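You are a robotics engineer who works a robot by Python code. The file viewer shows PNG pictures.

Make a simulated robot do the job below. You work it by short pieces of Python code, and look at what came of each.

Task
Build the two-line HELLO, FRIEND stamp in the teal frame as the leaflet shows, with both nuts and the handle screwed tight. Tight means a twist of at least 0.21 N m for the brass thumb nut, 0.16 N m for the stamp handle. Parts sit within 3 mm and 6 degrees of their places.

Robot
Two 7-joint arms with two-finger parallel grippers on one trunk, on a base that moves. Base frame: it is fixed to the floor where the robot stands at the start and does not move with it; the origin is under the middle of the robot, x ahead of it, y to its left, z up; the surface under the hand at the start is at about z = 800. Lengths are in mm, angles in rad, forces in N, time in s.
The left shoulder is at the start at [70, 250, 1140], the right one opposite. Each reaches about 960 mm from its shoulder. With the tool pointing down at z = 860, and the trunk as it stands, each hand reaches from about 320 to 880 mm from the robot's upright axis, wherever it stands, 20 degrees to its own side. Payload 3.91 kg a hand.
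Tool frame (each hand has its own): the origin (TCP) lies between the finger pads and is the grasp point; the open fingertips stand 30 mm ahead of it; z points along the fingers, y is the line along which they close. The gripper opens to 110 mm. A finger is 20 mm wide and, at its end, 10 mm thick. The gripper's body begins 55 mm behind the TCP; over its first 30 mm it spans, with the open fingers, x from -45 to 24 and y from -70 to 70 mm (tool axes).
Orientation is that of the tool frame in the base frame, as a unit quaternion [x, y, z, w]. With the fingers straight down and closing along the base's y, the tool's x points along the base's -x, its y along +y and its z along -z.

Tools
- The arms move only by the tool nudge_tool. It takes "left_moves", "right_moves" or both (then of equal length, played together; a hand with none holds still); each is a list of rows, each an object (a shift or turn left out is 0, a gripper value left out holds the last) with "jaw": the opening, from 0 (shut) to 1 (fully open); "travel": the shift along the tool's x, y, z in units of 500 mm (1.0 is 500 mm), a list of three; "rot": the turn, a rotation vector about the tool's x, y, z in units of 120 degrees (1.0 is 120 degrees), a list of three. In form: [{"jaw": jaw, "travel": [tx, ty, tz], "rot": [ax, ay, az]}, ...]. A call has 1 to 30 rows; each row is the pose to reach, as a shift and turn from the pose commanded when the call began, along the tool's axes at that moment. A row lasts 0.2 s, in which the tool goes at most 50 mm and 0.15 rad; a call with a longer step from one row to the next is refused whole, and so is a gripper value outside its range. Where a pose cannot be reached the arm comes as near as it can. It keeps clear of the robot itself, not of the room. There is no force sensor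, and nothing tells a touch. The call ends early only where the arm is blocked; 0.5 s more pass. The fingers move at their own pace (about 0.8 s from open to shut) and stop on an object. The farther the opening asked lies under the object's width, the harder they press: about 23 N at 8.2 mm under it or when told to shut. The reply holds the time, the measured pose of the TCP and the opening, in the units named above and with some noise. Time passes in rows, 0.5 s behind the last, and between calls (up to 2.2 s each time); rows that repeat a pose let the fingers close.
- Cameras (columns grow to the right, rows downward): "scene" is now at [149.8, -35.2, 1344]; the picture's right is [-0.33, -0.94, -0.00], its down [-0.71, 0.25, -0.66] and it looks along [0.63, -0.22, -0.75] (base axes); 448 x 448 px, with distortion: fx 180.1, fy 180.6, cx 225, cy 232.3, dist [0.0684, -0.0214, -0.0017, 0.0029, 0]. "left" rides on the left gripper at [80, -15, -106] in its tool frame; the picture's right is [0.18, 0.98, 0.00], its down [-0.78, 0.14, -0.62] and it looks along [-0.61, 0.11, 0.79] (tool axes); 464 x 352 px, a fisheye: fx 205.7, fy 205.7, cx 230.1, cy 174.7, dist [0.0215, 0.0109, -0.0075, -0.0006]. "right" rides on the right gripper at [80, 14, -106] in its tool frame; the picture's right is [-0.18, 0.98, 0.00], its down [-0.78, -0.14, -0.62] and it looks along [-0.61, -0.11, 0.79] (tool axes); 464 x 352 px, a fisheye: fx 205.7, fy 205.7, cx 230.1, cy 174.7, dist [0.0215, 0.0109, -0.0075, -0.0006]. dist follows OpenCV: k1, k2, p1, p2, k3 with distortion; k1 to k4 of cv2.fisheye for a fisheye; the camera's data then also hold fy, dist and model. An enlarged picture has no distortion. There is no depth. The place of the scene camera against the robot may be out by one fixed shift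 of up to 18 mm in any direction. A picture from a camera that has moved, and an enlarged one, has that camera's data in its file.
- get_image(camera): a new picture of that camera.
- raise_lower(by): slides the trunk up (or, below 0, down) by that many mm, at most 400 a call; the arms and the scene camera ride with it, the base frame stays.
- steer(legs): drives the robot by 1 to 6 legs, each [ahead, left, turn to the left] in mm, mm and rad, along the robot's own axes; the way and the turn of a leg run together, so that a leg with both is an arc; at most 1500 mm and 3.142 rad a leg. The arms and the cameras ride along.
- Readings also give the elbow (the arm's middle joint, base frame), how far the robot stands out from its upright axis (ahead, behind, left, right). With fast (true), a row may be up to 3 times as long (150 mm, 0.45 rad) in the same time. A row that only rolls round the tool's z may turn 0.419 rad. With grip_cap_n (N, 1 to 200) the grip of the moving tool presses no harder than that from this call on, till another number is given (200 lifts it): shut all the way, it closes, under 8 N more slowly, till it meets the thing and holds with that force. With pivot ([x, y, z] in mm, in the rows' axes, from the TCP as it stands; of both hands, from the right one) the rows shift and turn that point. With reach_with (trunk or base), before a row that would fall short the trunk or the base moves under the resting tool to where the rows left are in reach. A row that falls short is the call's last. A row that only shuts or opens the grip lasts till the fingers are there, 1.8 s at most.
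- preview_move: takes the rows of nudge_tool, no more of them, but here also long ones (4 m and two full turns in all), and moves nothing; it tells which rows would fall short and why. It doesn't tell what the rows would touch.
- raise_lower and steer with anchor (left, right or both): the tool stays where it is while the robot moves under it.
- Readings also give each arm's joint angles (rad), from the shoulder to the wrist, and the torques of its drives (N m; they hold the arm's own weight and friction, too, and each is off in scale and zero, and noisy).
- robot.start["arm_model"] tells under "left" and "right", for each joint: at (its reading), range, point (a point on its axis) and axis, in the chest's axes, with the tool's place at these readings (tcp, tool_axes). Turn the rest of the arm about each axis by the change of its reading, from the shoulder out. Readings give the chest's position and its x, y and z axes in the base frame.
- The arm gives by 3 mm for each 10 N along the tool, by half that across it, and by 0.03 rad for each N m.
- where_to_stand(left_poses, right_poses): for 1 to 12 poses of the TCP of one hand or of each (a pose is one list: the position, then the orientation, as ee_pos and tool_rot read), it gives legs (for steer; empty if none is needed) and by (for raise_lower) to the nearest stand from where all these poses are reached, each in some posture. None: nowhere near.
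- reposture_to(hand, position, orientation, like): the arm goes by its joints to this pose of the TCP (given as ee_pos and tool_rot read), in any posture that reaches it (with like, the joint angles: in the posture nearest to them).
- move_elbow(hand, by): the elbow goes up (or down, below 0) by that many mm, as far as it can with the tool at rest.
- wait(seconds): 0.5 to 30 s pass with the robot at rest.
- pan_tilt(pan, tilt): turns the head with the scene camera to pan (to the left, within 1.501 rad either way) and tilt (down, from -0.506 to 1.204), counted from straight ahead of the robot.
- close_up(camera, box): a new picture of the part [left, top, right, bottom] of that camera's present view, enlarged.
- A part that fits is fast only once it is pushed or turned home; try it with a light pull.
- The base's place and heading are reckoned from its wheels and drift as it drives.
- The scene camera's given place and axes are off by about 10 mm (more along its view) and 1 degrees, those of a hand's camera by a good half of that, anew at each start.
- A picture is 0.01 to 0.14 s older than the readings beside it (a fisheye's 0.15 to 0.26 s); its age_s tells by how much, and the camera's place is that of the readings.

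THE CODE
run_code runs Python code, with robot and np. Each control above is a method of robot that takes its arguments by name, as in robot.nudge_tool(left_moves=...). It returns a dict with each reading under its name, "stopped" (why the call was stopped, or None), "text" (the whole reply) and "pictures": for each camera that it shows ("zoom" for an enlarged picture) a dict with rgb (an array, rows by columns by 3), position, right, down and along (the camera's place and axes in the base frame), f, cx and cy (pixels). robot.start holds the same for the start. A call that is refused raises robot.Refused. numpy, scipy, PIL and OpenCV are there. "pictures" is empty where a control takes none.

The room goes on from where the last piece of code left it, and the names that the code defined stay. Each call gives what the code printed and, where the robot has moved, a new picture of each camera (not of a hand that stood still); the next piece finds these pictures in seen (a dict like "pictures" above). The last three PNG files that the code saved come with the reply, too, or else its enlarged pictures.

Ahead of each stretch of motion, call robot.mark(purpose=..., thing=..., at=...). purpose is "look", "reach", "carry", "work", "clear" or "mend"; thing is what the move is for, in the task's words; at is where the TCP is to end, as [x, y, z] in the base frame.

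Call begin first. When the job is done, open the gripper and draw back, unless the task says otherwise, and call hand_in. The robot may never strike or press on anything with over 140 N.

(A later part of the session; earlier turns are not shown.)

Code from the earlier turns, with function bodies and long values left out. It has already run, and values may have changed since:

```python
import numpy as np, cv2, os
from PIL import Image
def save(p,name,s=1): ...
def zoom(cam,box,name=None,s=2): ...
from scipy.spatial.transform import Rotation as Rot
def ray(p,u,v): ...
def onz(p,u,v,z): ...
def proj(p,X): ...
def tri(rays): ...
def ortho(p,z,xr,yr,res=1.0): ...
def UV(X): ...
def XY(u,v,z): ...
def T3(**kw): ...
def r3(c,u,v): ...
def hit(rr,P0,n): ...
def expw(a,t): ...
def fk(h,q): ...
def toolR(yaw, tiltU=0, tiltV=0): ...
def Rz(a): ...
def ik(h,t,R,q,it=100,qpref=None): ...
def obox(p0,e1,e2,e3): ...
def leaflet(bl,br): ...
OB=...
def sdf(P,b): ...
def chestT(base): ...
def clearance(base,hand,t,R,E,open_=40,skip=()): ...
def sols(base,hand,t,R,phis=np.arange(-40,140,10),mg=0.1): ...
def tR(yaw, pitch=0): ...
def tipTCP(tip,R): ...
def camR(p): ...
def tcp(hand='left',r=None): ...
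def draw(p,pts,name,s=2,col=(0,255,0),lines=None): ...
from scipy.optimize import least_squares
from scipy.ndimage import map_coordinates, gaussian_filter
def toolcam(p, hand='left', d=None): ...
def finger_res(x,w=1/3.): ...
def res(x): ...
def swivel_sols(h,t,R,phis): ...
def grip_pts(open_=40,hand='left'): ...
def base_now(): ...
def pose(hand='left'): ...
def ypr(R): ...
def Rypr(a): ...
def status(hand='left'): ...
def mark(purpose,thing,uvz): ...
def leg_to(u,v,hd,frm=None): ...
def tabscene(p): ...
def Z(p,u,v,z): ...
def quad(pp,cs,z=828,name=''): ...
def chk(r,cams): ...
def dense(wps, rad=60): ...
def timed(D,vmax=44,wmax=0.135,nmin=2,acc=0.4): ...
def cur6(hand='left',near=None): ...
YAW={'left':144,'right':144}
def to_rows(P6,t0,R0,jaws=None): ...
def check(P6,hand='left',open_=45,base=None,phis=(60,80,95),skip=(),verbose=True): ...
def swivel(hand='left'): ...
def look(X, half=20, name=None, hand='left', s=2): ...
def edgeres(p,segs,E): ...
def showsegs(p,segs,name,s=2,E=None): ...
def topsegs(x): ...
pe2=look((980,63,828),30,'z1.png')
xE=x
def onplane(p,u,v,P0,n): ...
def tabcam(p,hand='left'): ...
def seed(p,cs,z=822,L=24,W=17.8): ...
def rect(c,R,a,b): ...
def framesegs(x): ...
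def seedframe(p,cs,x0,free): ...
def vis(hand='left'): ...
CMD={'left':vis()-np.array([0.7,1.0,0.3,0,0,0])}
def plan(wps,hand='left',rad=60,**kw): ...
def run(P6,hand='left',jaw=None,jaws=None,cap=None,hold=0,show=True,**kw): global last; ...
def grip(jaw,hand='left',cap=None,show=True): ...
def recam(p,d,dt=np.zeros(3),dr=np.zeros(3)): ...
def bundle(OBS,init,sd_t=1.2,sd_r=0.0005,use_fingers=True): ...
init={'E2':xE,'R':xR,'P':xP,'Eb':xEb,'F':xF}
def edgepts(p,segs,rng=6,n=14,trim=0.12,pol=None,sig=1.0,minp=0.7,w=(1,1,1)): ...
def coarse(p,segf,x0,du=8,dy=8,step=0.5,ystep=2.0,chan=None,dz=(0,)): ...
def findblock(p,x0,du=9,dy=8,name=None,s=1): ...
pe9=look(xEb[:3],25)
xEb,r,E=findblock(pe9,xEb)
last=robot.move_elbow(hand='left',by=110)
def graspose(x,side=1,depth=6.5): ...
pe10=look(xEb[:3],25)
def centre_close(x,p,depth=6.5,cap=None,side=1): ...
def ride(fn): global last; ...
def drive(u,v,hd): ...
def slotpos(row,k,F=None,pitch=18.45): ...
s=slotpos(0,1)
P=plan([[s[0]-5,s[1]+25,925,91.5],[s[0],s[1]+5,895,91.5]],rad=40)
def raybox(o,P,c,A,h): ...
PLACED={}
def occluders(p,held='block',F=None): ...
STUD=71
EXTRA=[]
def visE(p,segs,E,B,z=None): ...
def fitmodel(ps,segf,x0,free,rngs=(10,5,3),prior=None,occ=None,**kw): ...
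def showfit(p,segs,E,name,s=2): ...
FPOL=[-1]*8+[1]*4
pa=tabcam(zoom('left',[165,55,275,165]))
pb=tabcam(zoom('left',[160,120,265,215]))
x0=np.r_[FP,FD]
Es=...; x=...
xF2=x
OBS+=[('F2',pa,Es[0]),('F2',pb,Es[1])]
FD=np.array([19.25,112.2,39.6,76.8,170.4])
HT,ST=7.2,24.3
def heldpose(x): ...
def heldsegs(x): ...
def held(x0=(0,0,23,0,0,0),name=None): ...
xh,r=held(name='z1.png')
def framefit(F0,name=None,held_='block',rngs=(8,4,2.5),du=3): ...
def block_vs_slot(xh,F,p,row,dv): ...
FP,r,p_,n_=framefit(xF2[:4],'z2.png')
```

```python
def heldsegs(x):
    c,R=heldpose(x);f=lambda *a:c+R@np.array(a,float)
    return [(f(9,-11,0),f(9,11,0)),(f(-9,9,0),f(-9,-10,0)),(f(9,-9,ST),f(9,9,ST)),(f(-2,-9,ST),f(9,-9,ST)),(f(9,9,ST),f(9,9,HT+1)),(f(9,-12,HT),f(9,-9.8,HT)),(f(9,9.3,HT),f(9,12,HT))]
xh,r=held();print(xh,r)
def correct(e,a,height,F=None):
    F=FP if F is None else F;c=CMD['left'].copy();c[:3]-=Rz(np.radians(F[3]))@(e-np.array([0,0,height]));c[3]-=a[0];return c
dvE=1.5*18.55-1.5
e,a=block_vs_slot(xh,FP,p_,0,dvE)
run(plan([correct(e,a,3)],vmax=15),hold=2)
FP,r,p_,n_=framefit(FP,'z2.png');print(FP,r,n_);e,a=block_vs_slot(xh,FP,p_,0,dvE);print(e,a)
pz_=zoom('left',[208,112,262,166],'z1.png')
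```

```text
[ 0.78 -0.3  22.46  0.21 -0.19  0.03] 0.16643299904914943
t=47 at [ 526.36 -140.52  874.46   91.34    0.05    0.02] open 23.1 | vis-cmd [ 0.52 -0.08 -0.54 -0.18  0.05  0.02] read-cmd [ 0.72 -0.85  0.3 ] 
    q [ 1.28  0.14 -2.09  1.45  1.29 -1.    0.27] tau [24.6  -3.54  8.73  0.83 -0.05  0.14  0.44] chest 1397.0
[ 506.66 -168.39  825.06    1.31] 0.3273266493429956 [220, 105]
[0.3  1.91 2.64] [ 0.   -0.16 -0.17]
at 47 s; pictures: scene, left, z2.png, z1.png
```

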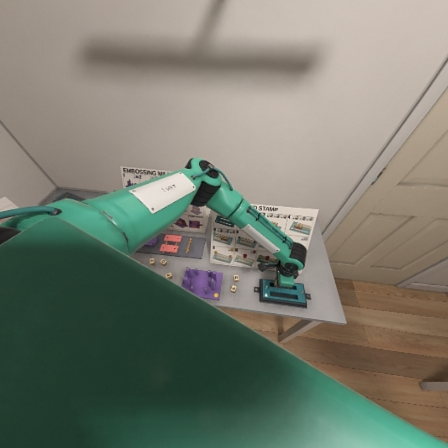

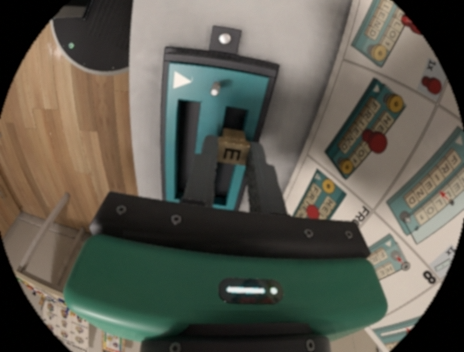

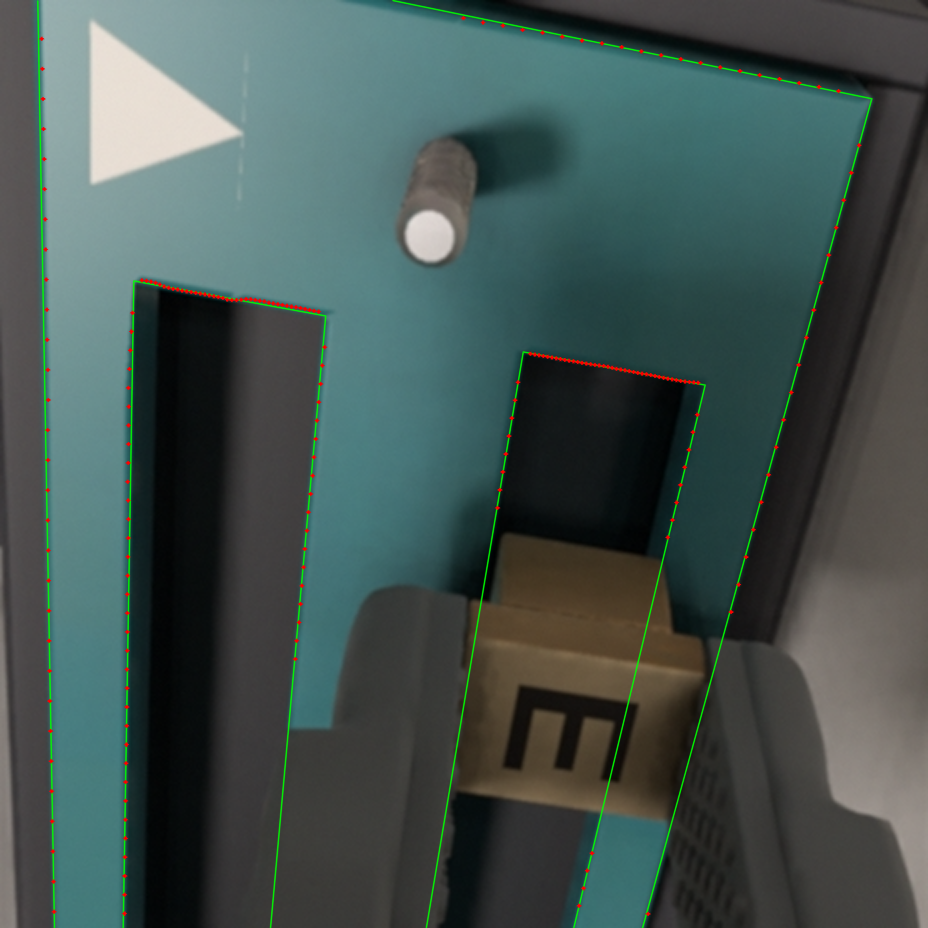

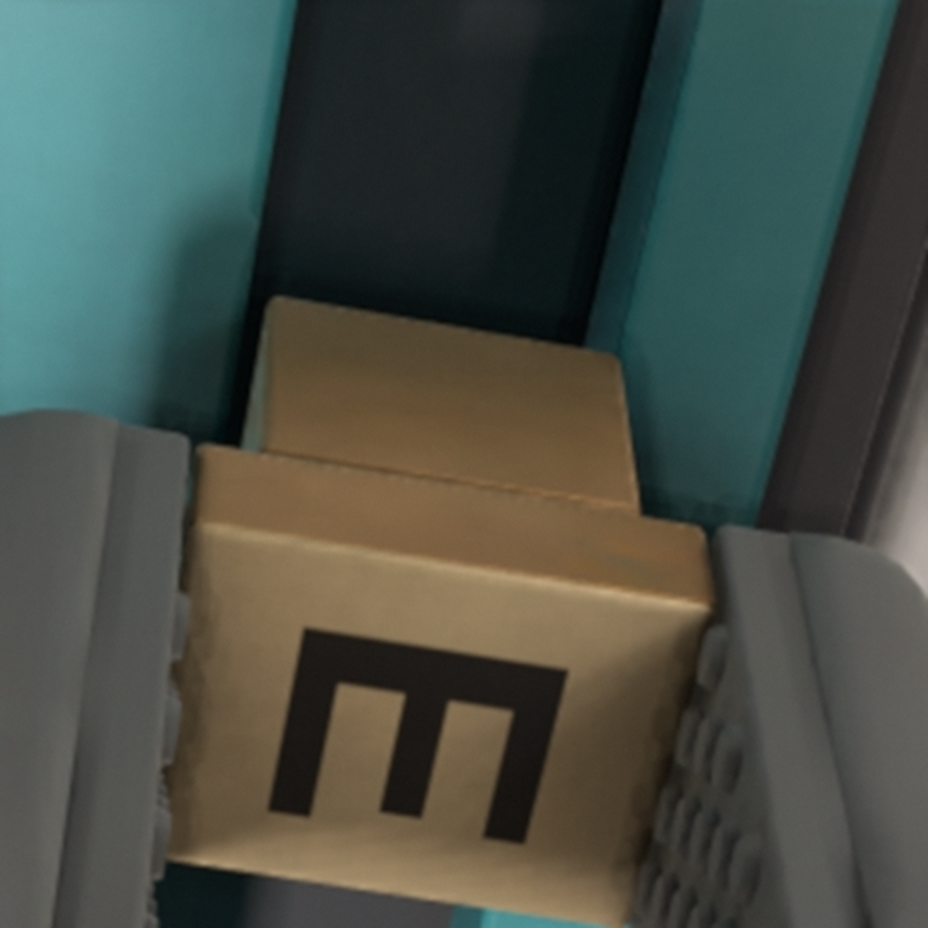

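```python
def measure(row,dv,name=None):
    global FP,xh
    FP,r,p_,n_=framefit(FP,name);e,a=block_vs_slot(xh,FP,p_,row,dv);print('   frame',FP,'res %.2f'%r,n_,'-> e',e,'ang',a);return e,a
run(plan([correct(e,a,1.5),correct(e,a,-4)],vmax=6,rad=1),hold=2)
e,a=measure(0,dvE);pz_=zoom('left',[208,112,262,166],'z1.png')
```

```text
t=48 at [ 525.78 -142.33  866.61   91.44    0.24    0.08] open 23.1 | vis-cmd [ 0.19  0.03 -1.74 -0.07  0.24  0.08] read-cmd [ 0.11  1.05 -0.66] 
    q [ 1.26  0.14 -2.09  1.43  1.29 -0.99  0.27] tau [25.27 -2.29  8.38  1.18 -0.09  0.06  0.4 ] chest 1396.9
   frame [ 506.25 -168.52  824.98    1.31] res 0.32 [214, 113] -> e [ 0.04  0.08 -5.14] ang [ 0.1   0.03 -0.12]
at 48 s; pictures: scene, left, z1.png
```

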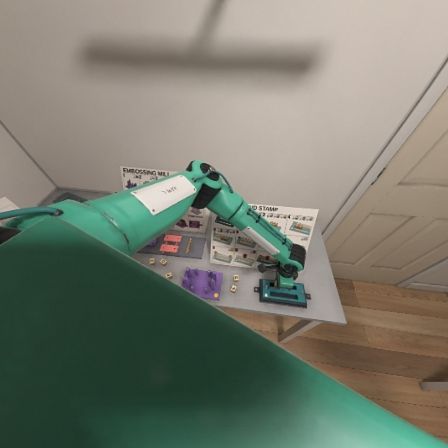

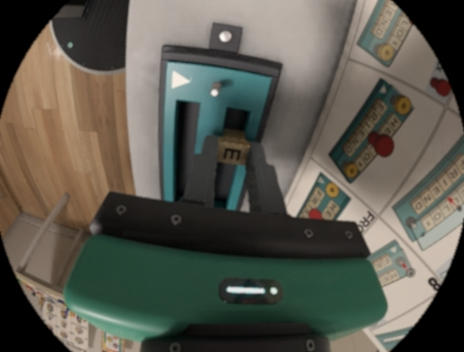

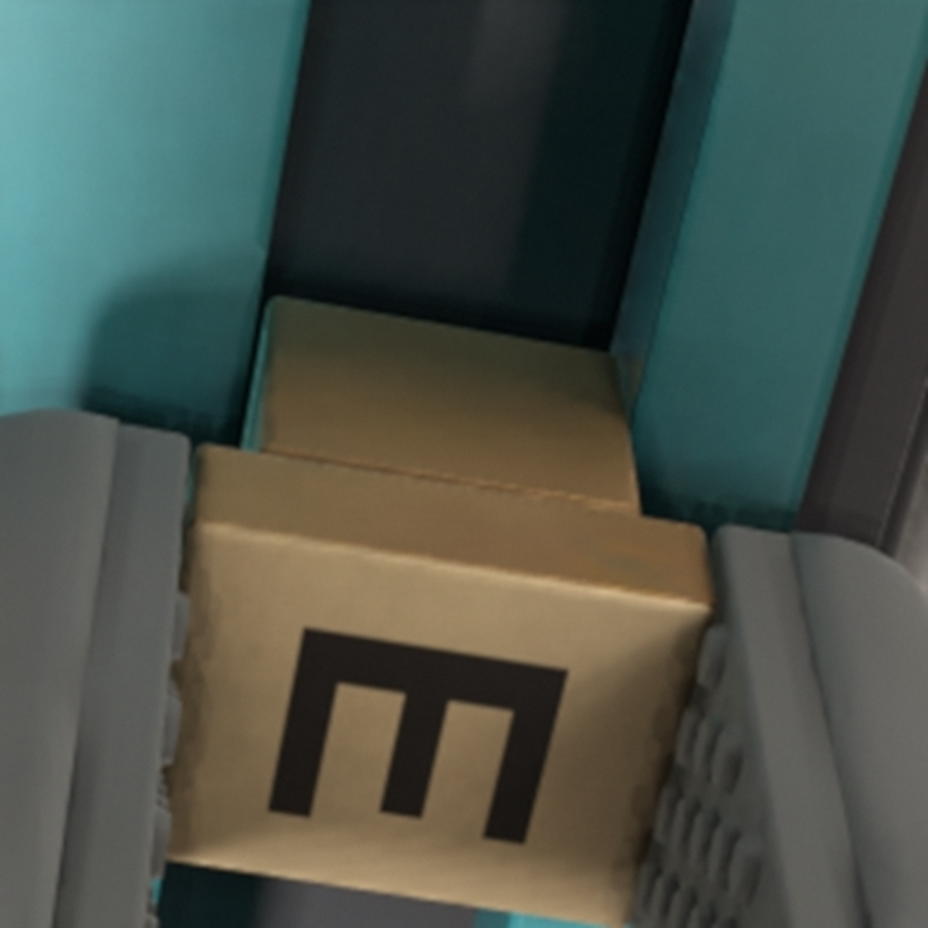

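```python
run(plan([correct(e*[0,1,1],a*0,-17.3)],vmax=8),hold=2)
xh2,r=held(xh);print(xh2,r)
e,a=measure(0,dvE);pz_=zoom('left',[200,104,270,174],'z1.png')
```

```text
t=50 at [ 525.68 -142.55  857.36   91.48    0.04   -0.01] open 23.1 | vis-cmd [ 0.09 -0.11  1.17 -0.03  0.04 -0.01] read-cmd [-0.5   0.29  2.91] 
    q [ 1.24  0.13 -2.09  1.41  1.28 -0.98  0.26] tau [21.84 -4.41  7.19  0.86  0.13  0.61  0.43] chest 1397.0
[ 0.63 -0.42 22.63  0.4  -0.95 -0.36] 0.22539383376082744
   frame [ 506.96 -168.69  825.39    1.51] res 0.31 [192, 140] -> e [ -0.61   0.13 -14.79] ang [-0.06 -0.16 -0.2 ]
at 50 s; pictures: scene, left, z1.png
```

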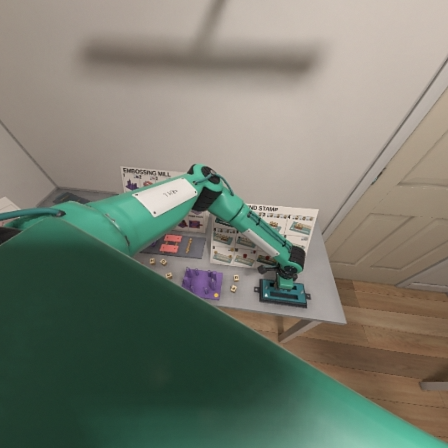

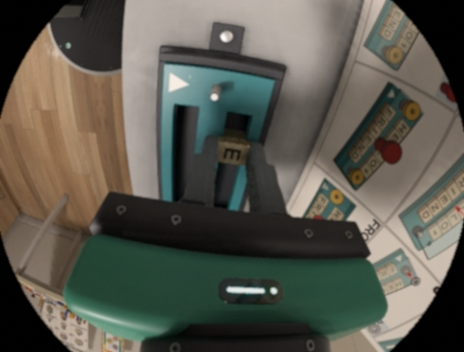

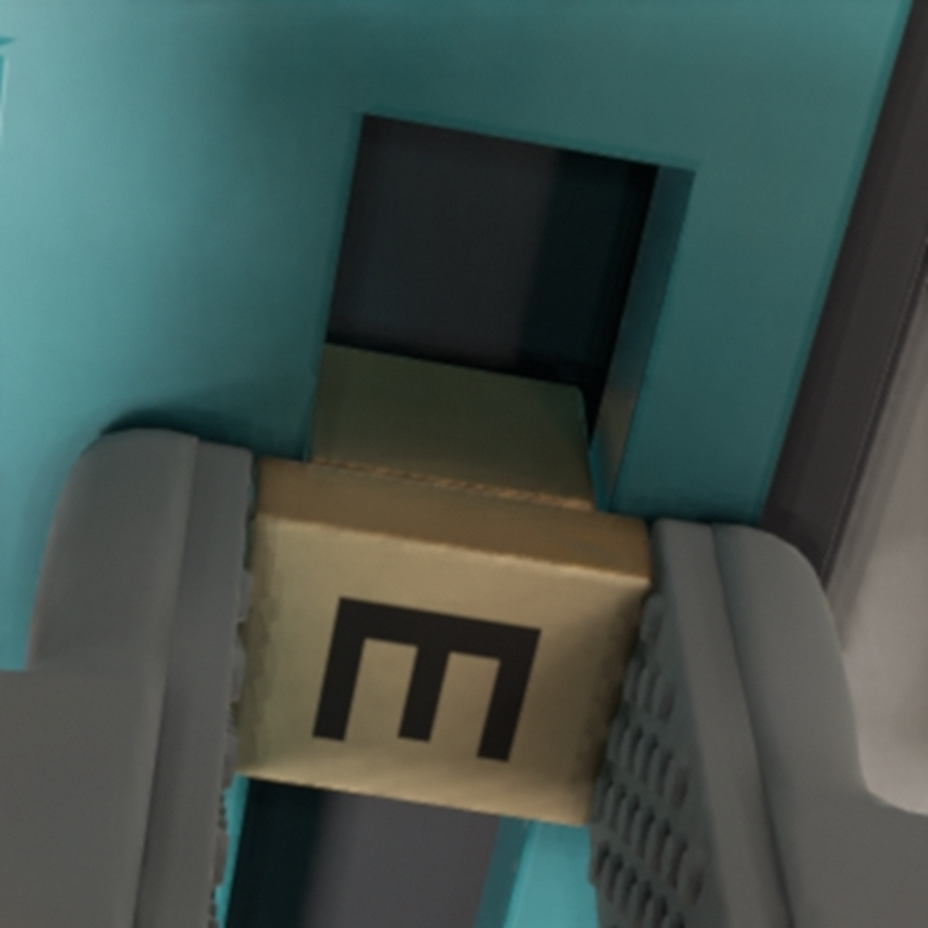

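```python
mark('clear','letter block E',(526,-142,900))
c=CMD['left'].copy();c[2]+=2.0
run([c,c],jaws=[32,32],hold=1)
pc=look(CMD['left'][:3]+[0,0,-23],26);xs,r,E=findblock(pc,[*(CMD['left'][:3]+[0,1,-23]),1.4],du=4,dy=2,name='z1.png',s=2);print(xs,r)
PLACED[(0,1)]=dvE
FP_,r,p_,n_=framefit(FP,held_=None);print(FP_,r)
print('block rel frame',Rz(-np.radians(FP_[3]))@(xs[:3]-FP_[:3]),'cam z',pc['position'][2],pc['Rtool'].T@(xs[:3]-pc['ttool']))
```

```text
t=50 at [ 524.99 -143.63  856.58   91.42   -0.08    0.02] open 31.9 | vis-cmd [-0.6  -1.19 -1.61 -0.1  -0.08  0.02] read-cmd [-0.77  0.46 -0.19] 
    q [ 1.24  0.13 -2.09  1.41  1.28 -0.99  0.26] tau [24.26 -2.62  8.67  0.87 -0.23  0.03  0.32] chest 1396.8
[ 526.37 -142.08  835.79    1.11   24.     18.  ] 0.36073541259472997
[ 507.7  -169.27  825.15    1.17] 0.3818352165291916
block rel frame [19.22 26.81 10.64] cam z 967.5966496509668 [ 1.49  1.42 20.79]
at 50 s; pictures: scene, left, z1.png
```

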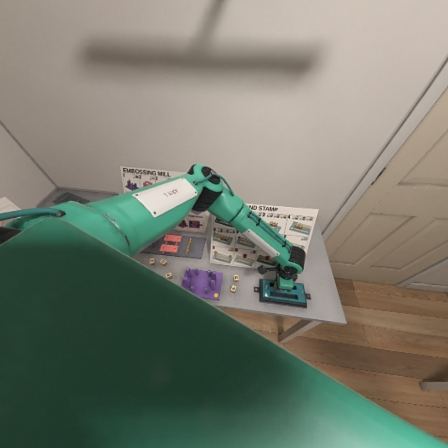

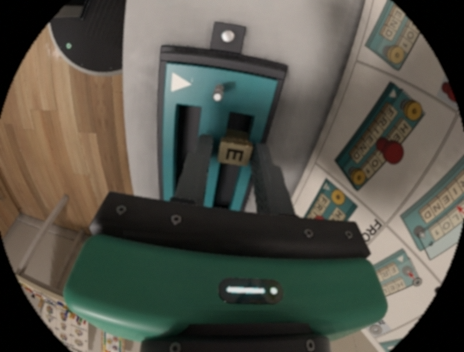

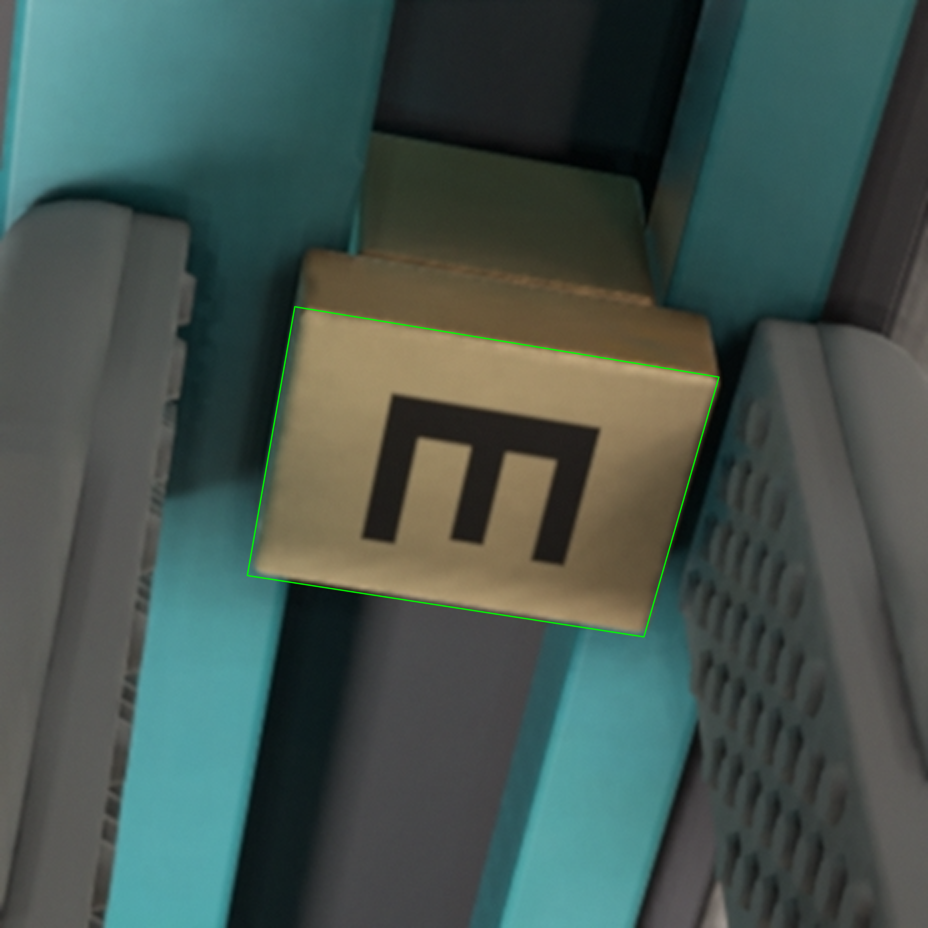

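```python
FD=np.array([19.0,110.7,39.05,75.8,168.0]);FP=np.array([507.2,-168.5,827.3,1.35]);PITCH=18.4
def face(p,x,res=0.05):
    R=Rz(np.radians(x[3]));a=np.arange(14,-14,-res)-res/2;b=np.arange(11,-11,-res)-res/2
    A,B_=np.meshgrid(a,b,indexing='ij');P_=x[:3]+A.reshape(-1,1)*R[:,0]+B_.reshape(-1,1)*R[:,1]
    uv=proj(p,P_).astype(np.float32);return cv2.remap(p['rgb'],uv[:,0].reshape(A.shape),uv[:,1].reshape(A.shape),cv2.INTER_CUBIC),a,b
def glyph(p,x):
    im,a,b=face(p,x);g=im[...,0].astype(float);ins=(np.abs(a)[:,None]<10)&(np.abs(b)[None]<7.8)
    bg=cv2.morphologyEx(g.astype(np.float32),cv2.MORPH_CLOSE,np.ones((71,71)));m=(g/np.maximum(bg,1)<0.6)&ins
    rows=a[m.sum(1)>8];cols=b[m.sum(0)>8]
    return im,m,(rows.max(),rows.min(),(rows.max()+rows.min())/2,cols.max(),cols.min(),(cols.max()+cols.min())/2)
ims=[]
for nm,pp,x0 in [('E',pe9,xEb),('E',pe10,[477.2,-21.8,827,0]),('E',pe2,xE)]+[(o[0],o[1],init[o[0]]) for o in OBS if o[0] in('R','P')]:
    x,r,E=findblock(pp,x0,du=5,dy=4);im,m,st=glyph(pp,x);print(nm,np.array(st));ims.append(im)
Image.fromarray(np.hstack(ims[:5])).resize((1100,280)).save('z1.png')
```

```text
E [ 6.32 -5.88  0.22  4.57 -5.38 -0.4 ]
E [ 6.07 -6.03  0.02  4.47 -5.38 -0.45]
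E [ 5.72 -6.48 -0.38  4.57 -5.28 -0.35]
R [ 5.97 -6.23 -0.13  5.27 -5.63 -0.18]
P [ 6.22 -5.93  0.15  4.47 -5.53 -0.53]
R [ 5.82 -6.33 -0.25  5.32 -5.53 -0.1 ]
P [ 6.27 -5.83  0.22  4.32 -5.53 -0.6 ]
R [ 6.12 -6.03  0.05  5.12 -5.88 -0.38]
P [ 6.02 -6.13 -0.05  4.72 -5.38 -0.33]
at 50 s; pictures: z1.png
```

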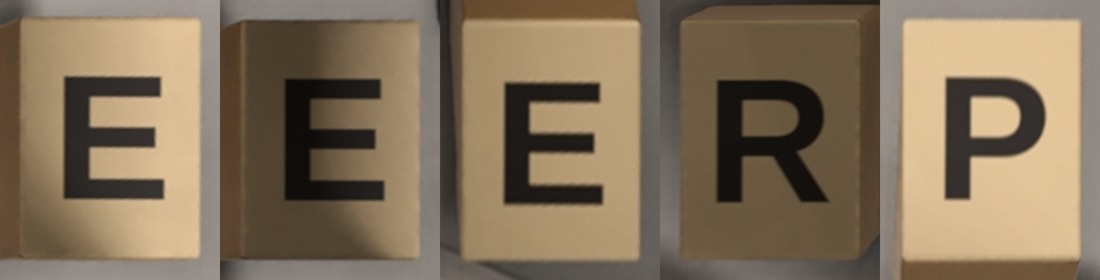

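```python
OB['purple']=obox((440,85,800),(112,0,0),(0,180,0),(0,0,118))
def to_block(u,v,yaw,name,z=880,via=None,jaw=40):
    mark('reach','letter block '+name,(u,v,850))
    c=CMD['left'];wps=[[c[0],c[1],c[2]+45,c[3]]]
    if via is None: via=[[c[0]*.6+u*.4,30,1000,c[3]*.7+yaw*.3],[u*.8+c[0]*.2,300,1000,c[3]*.2+yaw*.8]]
    P=plan(wps+via+[[u,v,z,yaw]],rad=[25]+[90]*len(via));check(P,open_=jaw)
    run(P,jaws=[None]*3+[jaw]*(len(P)-1),hold=2)
to_block(559,432,112,'H')
pH=look((559,432,826),26);xH,r,E=findblock(pH,[559,432,826,22],du=12,name='z1.png',s=2);print(xH,r,swivel())
```

```text
arm clear {60: (153, 'hello'), 80: (153, 'hello'), 95: (153, 'hello')} hand clear (39, 'purple') 
  qmin [-0.39  0.15 -2.02  1.41  1.04 -1.21 -0.49] qmax [ 1.36  1.37 -0.24  2.15  1.28 -1.05  0.34]
t=55 at [559.36 429.24 876.73 111.83  -0.22   0.27] open 40.0 | vis-cmd [ 0.36 -2.76 -3.27 -0.17 -0.22  0.27] read-cmd [ 0.67 -1.29 -1.8 ] 
    q [ 1.19  1.43 -2.14  1.82  1.17 -0.69 -0.24] tau [ 9.39  5.27  6.62  1.55 -0.26 -0.03  0.44] chest 1397.5
[557.13 423.2  825.08  20.71  24.    18.  ] 0.15794068277682172 51.0
at 55 s; pictures: scene, left, z1.png
```

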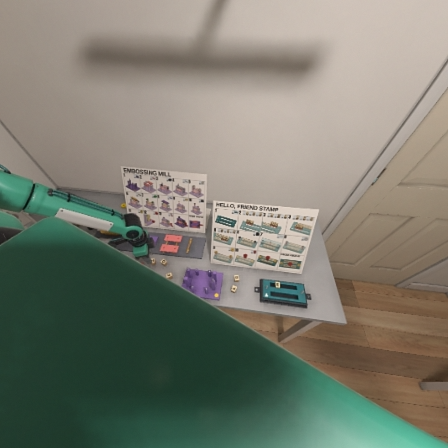

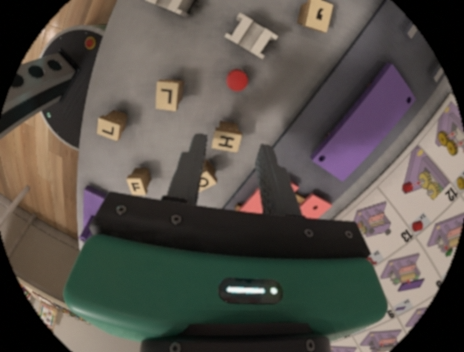

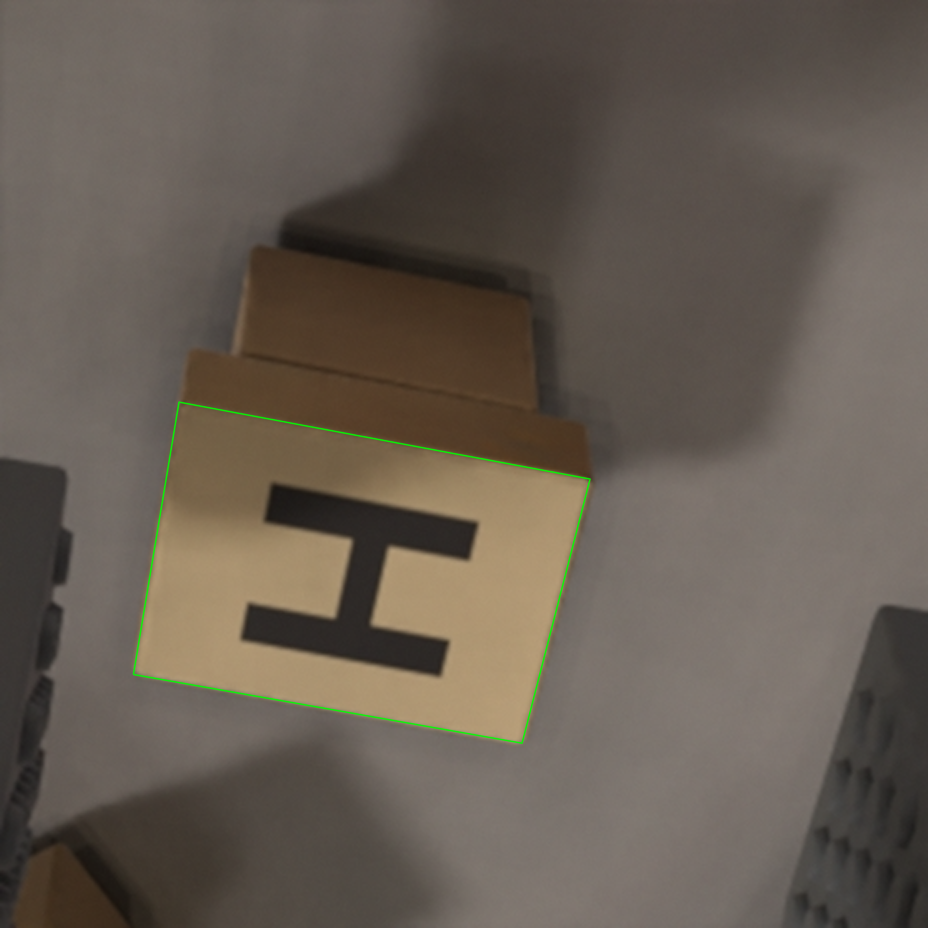

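```python
im,m,st=glyph(pH,xH);_,a,b=face(pH,xH);mid=a[m[:,215:225].sum(1)>5];print(np.array(st),'crossbar',mid.max(),mid.min(),(mid.max()+mid.min())/2-st[2])
BK={'L1':[452,378,826,186.5],'L2':[493,434,826,-69],'F':[499,324,826,121.5],'comma':[557,555,826,-67.5],'O':[560,371,826,63]}
for k in ('L1','L2','comma'):
    pp=look(BK[k][:3],26);x,r,E=findblock(pp,BK[k],du=9,name='z_%s.png'%k);print(k,x,r);BK[k]=x[:4]
```

```text
[ 6.22 -6.03  0.1   5.07 -5.43 -0.18] crossbar 1.3249999999998203 -0.6750000000002082 0.22500000000000359
L1 [451.98 377.67 825.78 187.53  24.    18.  ] 0.21292700686307492
L2 [492.62 434.15 825.26 -68.29  24.    18.  ] 0.23924980943125895
comma [556.44 555.47 825.42 -66.57  24.    18.  ] 0.21516821666133445
at 55 s; pictures: z_L1.png, z_L2.png, z_comma.png
```

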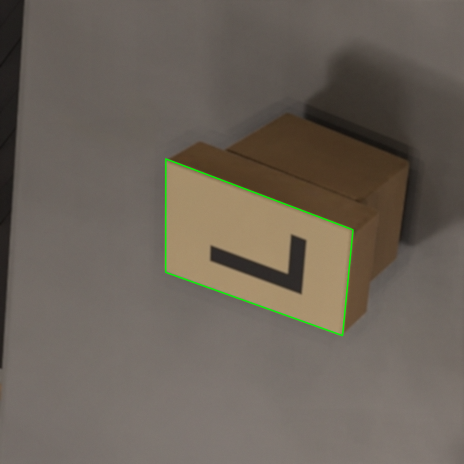

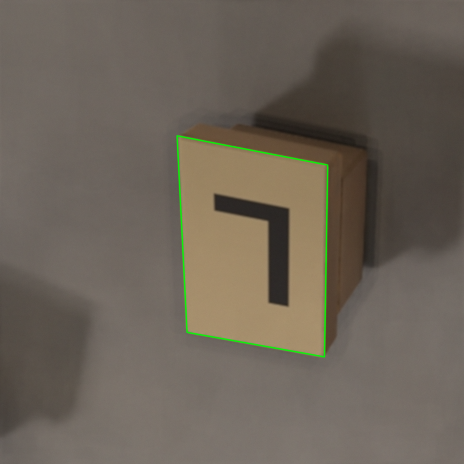

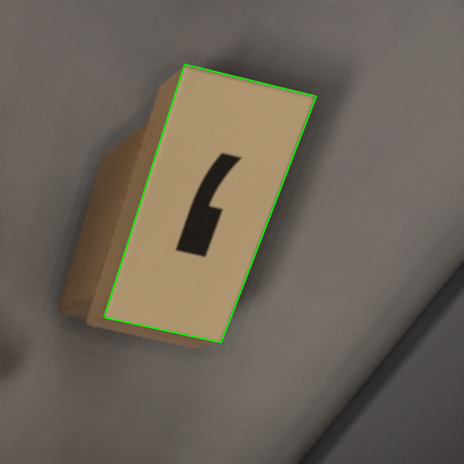

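```python
def pick(x,name,depth=6.2,jaw=36,side=1):
    g=graspose(x,side,depth);mark('reach','letter block '+name,g[:3])
    d=g-vis();d[4:]=0;c=CMD['left']+d
    run(plan([c+[0,0,12,0,0,0],c],vmax=18,rad=8),jaw=jaw,hold=2,show=False)
    p=look(x[:3],26);y,r,E=findblock(p,x,du=4,dy=2,name='z1.png');it=p['Rtool'].T@(y[:3]-p['ttool']);print('   before closing: in tool',it,'res %.2f'%r,'ang',y[3]-x[3])
    assert abs(it[0])<4 and abs(it[1])<4.5 and abs(it[2]-24)<4.5 and r<0.7
    centre_close(y,p,depth,side=side)
    assert 21.5<last['left_opening']<24.5
def to_slot(row,dv,name,h=17,via=None,yaw=None):
    global xh
    RF=Rz(np.radians(FP[3]));s=FP[:3]+RF@np.array([FD[2]/2*(1-2*row),dv,h+47]);yaw=90+FP[3] if yaw is None else yaw
    mark('carry','letter block '+name,s+[0,0,-h-17])
    c=CMD['left'];wps=[[c[0],c[1],c[2]+60,c[3]]]
    if via is None: via=[[c[0]*.8+s[0]*.2,300,1015,c[3]*.8+yaw*.2],[c[0]*.3+s[0]*.7,30,1015,c[3]*.3+yaw*.7]]
    P=plan(wps+via+[[s[0],s[1],s[2]+25,yaw],[*s,yaw]],rad=[35]+[90]*len(via)+[25]);check(P,open_=24)
    run(P,hold=2);xh,r=held(name='z2.png');print('   held',xh,'res %.2f'%r)
    return measure(row,dv,'z3.png')
pick(xH,'H')
dvH=(55.35+26.2+9)/2
e,a=to_slot(0,dvH,'H')
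```

```text
before closing: in tool [-0.64 -0.33 25.39] res 0.23 ang -0.22432153375632424
t=57 at [556.88 423.66 848.41 110.65   0.03   0.14] open 23.1 | vis-cmd [ 0.34 -1.55 -2.17 -0.04  0.03  0.14] read-cmd [ 0.16 -0.51 -1.47] 
    q [ 1.13  1.36 -2.15  1.76  1.14 -0.63 -0.2 ] tau [10.93  6.3   6.    1.1   0.   -0.04  0.44] chest 1397.5
  arm clear {60: (161, 'hello'), 80: (161, 'hello'), 95: (161, 'hello')} hand clear (56, 'purple') 
  qmin [-0.42  0.21 -2.01  1.5   1.02 -1.23 -0.49] qmax [ 1.39  1.4  -0.2   2.18  1.26 -1.05  0.34]
t=62 at [ 525.39 -122.07  890.6    91.3     0.14    0.4 ] open 23.1 | vis-cmd [-0.27  0.71 -0.7  -0.05  0.14  0.4 ] read-cmd [-1.51  1.88 -0.1 ] 
    q [ 1.16  0.26 -1.88  1.53  1.15 -1.16  0.23] tau [24.56 -2.97  8.87  2.63 -0.06  0.25  0.35] chest 1399.3
   held [ 0.75 -0.27 21.14  0.31 -0.28  0.02] res 0.17
   frame [ 508.44 -166.72  827.82    1.23] res 0.32 [211, 175] -> e [-2.09 -0.23 17.35] ang [ 0.05 -0.16  0.11]
at 62 s; pictures: scene, left, z1.png, z2.png, z3.png
```

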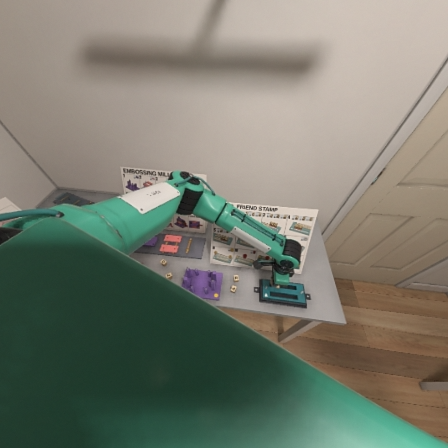

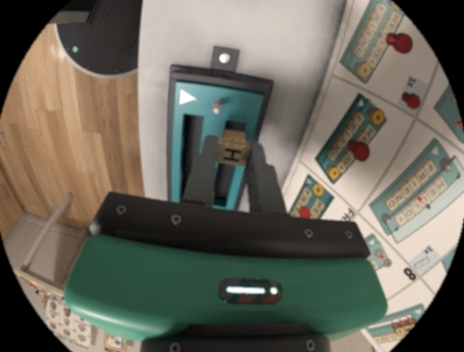

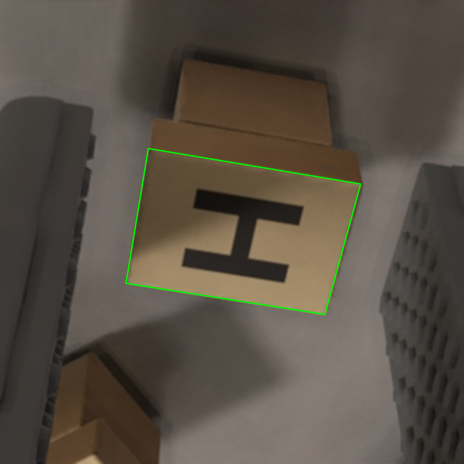

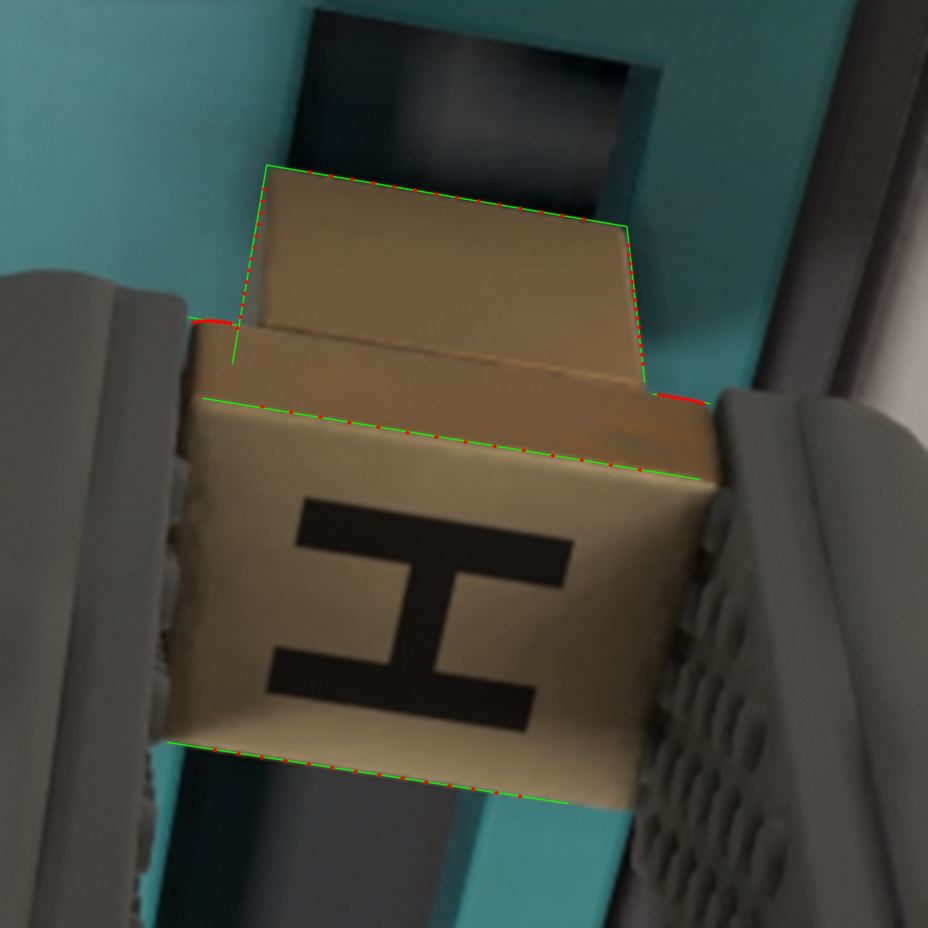

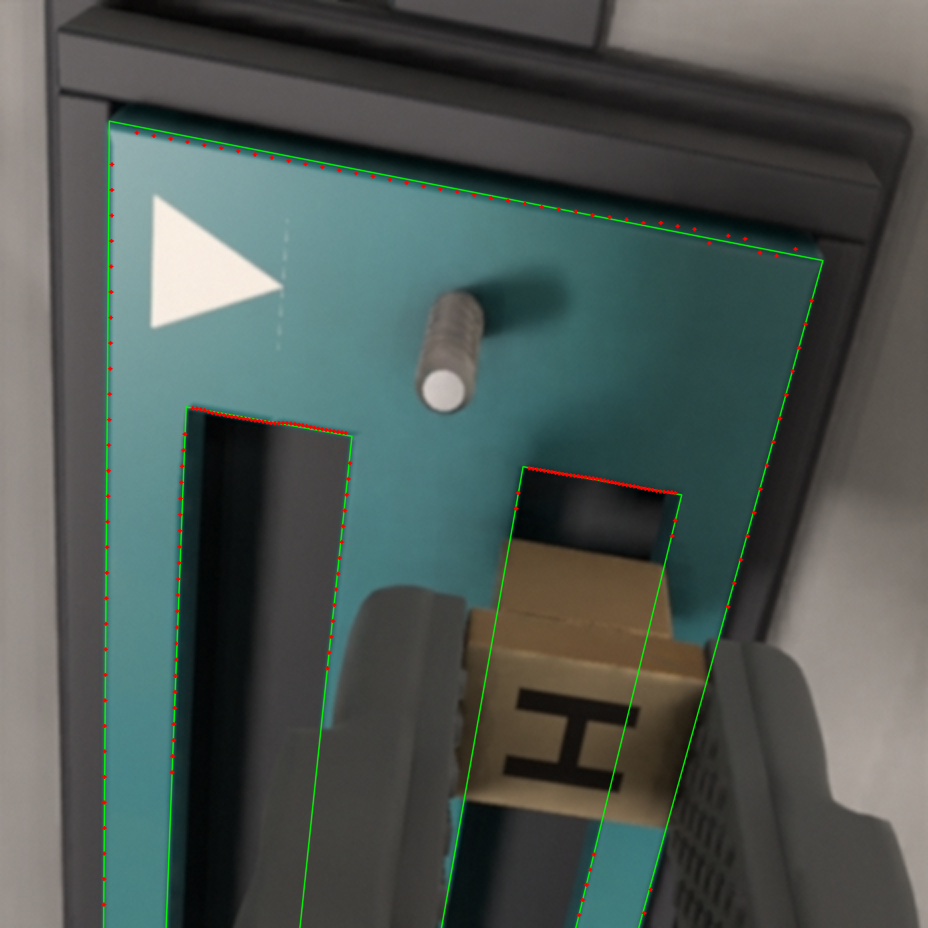

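```python
run(plan([correct(e,a,10.5)],vmax=8),hold=2);e,a=measure(0,dvH)
run(plan([correct(e,a,9.5),correct(e,a,2.5)],vmax=6,rad=1),hold=2);e,a=measure(0,dvH)
pz_=zoom('left',[208,112,262,166],'z1.png')
```

```text
t=63 at [ 528.61 -123.43  882.78   91.36    0.2     0.38] open 23.1 | vis-cmd [ 0.86 -0.93 -1.68  0.06  0.2   0.38] read-cmd [-0.79  1.21 -0.75] 
    q [ 1.15  0.26 -1.89  1.51  1.15 -1.15  0.22] tau [24.64 -3.36  8.74  3.32 -0.18  0.13  0.5 ] chest 1399.3
   frame [ 507.78 -169.2   826.56    1.33] res 0.36 [214, 180] -> e [ 1.9   0.71 10.78] ang [ 0.01 -0.11  0.1 ]
t=64 at [ 526.25 -123.8   875.63   91.35    0.21    0.23] open 23.1 | vis-cmd [ 0.39 -0.54 -0.55  0.06  0.21  0.23] read-cmd [-2.04  0.47  0.22] 
    q [ 1.13  0.24 -1.89  1.49  1.14 -1.14  0.22] tau [24.95 -3.09  9.03  3.26  0.05  0.08  0.48] chest 1399.3
   frame [ 508.62 -167.86  828.45    1.26] res 0.32 [199, 166] -> e [-1.27 -0.9   1.74] ang [ 0.07 -0.1  -0.05]
at 65 s; pictures: scene, left, z1.png
```

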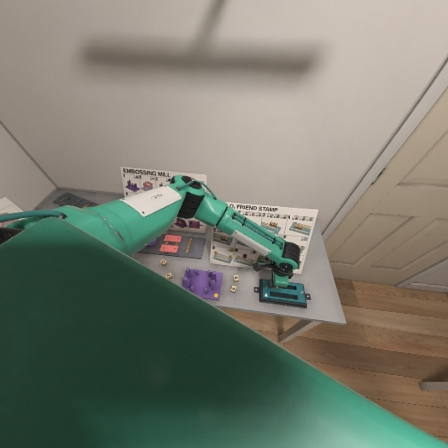

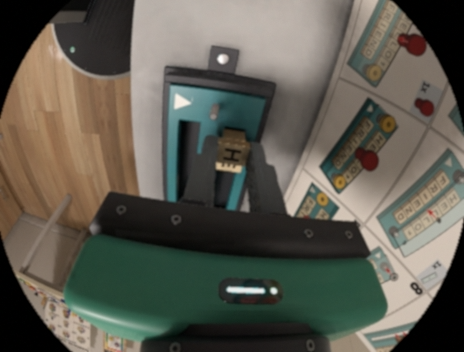

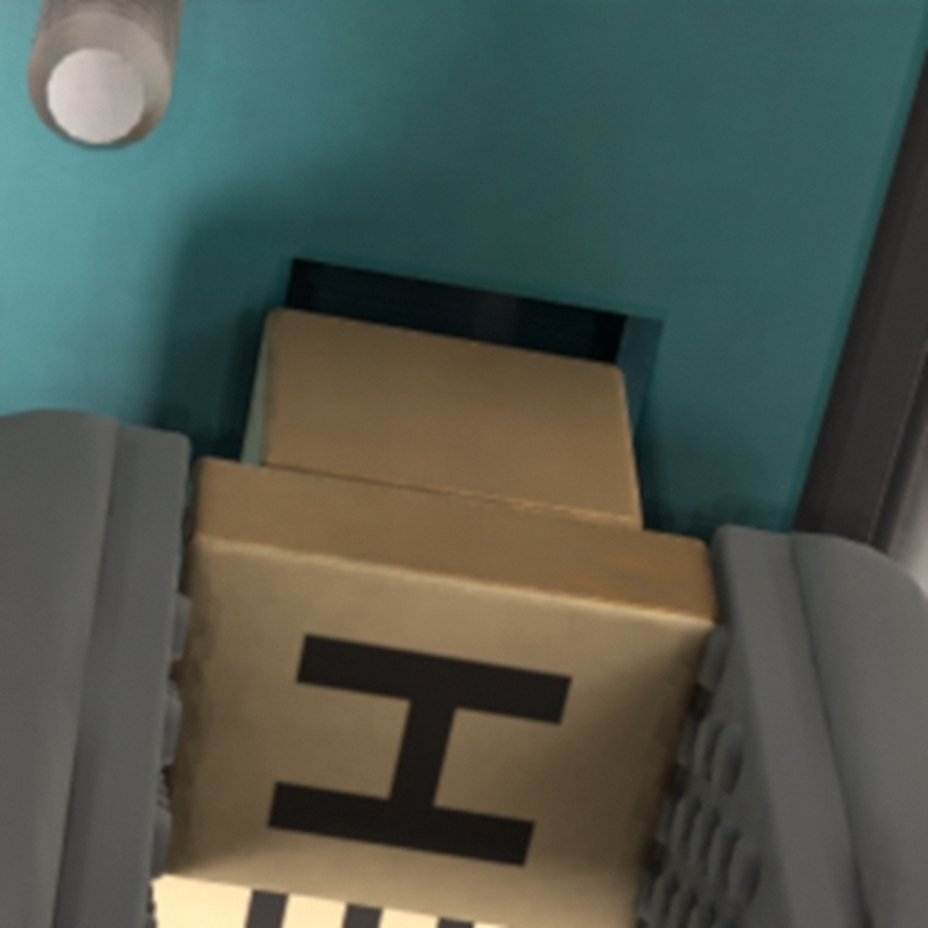

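```python
G=np.array([0.6,0.6,1])
run(plan([correct(e*G,a*0,1.2),correct(e*G,a*0,-2)],vmax=4,rad=0.5),hold=2);e,a=measure(0,dvH)
pz_=zoom('left',[208,112,262,166],'z1.png')
```

```text
t=66 at [ 525.32 -125.58  870.9    91.31    0.21    0.35] open 23.1 | vis-cmd [-1.28 -2.88 -1.53  0.02  0.21  0.35] read-cmd [-0.92 -1.05 -0.53] 
    q [ 1.13  0.24 -1.89  1.48  1.14 -1.14  0.21] tau [24.78 -2.57  8.96  3.12 -0.13  0.23  0.46] chest 1399.3
   frame [ 506.63 -169.4   827.53    1.27] res 0.36 [196, 164] -> e [-0.3  -1.17 -2.07] ang [ 0.02 -0.1   0.06]
at 66 s; pictures: scene, left, z1.png
```

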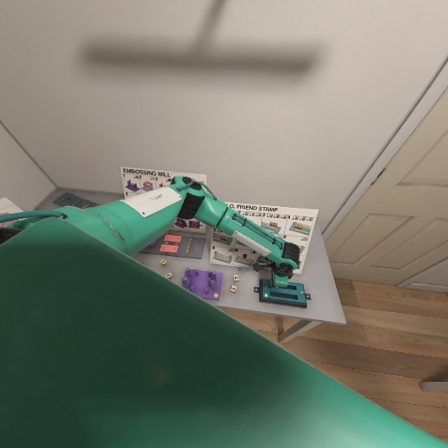

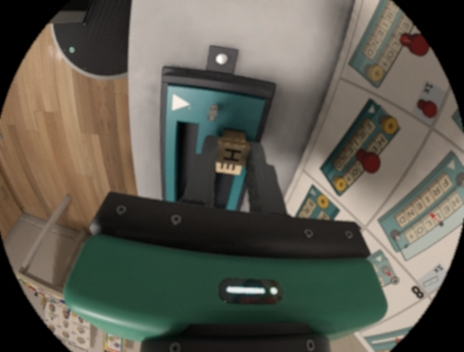

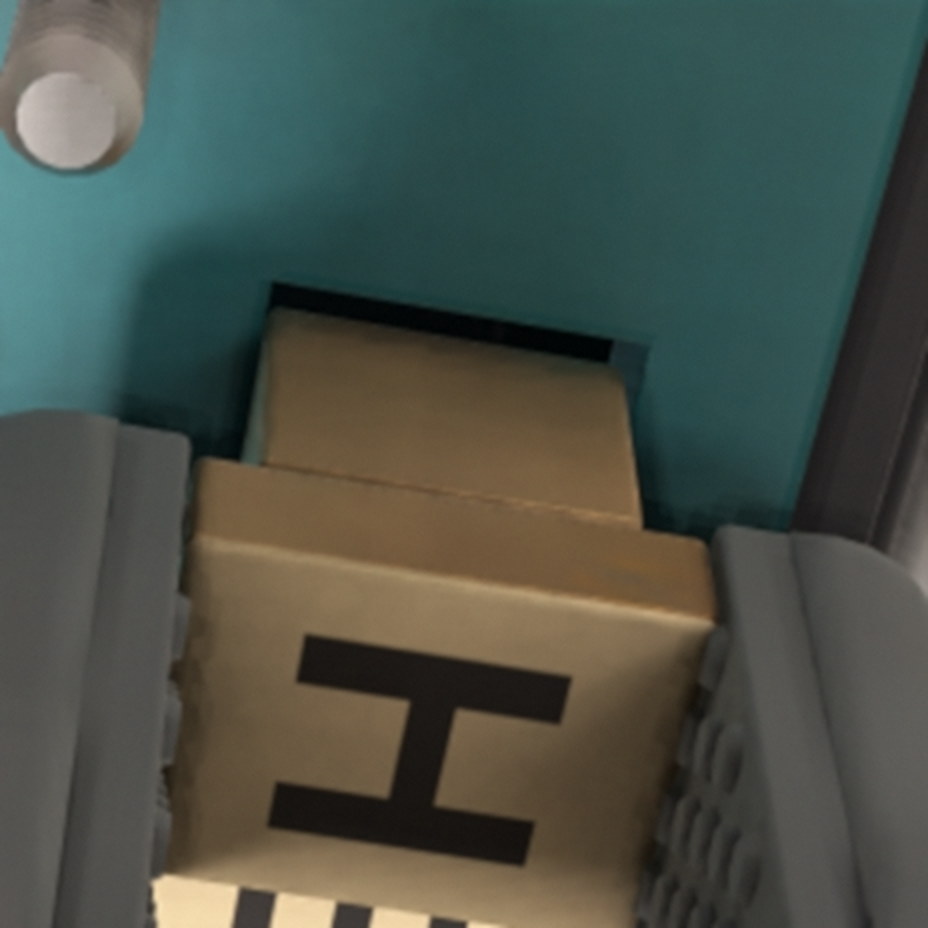

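```python
def seat_h(): return -min(17.1,xh[2]+ST-30)
ee=e*[0.6,1,1]-[0,0.8,0]
run(plan([correct(ee,a*0,-5),correct(ee,a*0,seat_h())],vmax=8,rad=1),hold=2);e,a=measure(0,dvH)
pz_=zoom('left',[200,110,270,180],'z1.png')
```

```text
t=67 at [ 527.2  -122.23  857.27   91.35    0.19    0.38] open 23.1 | vis-cmd [ 0.46 -1.5  -1.8   0.06  0.19  0.38] read-cmd [0.28 1.01 0.04] 
    q [ 1.12  0.24 -1.91  1.46  1.14 -1.11  0.21] tau [24.86 -2.84  8.6   1.39 -0.28 -0.05  0.28] chest 1399.3
   frame [ 507.88 -168.68  826.55    1.14] res 0.45 [120, 102] -> e [  0.26   1.51 -14.72] ang [ 0.18 -0.12  0.09]
at 67 s; pictures: scene, left, z1.png
```

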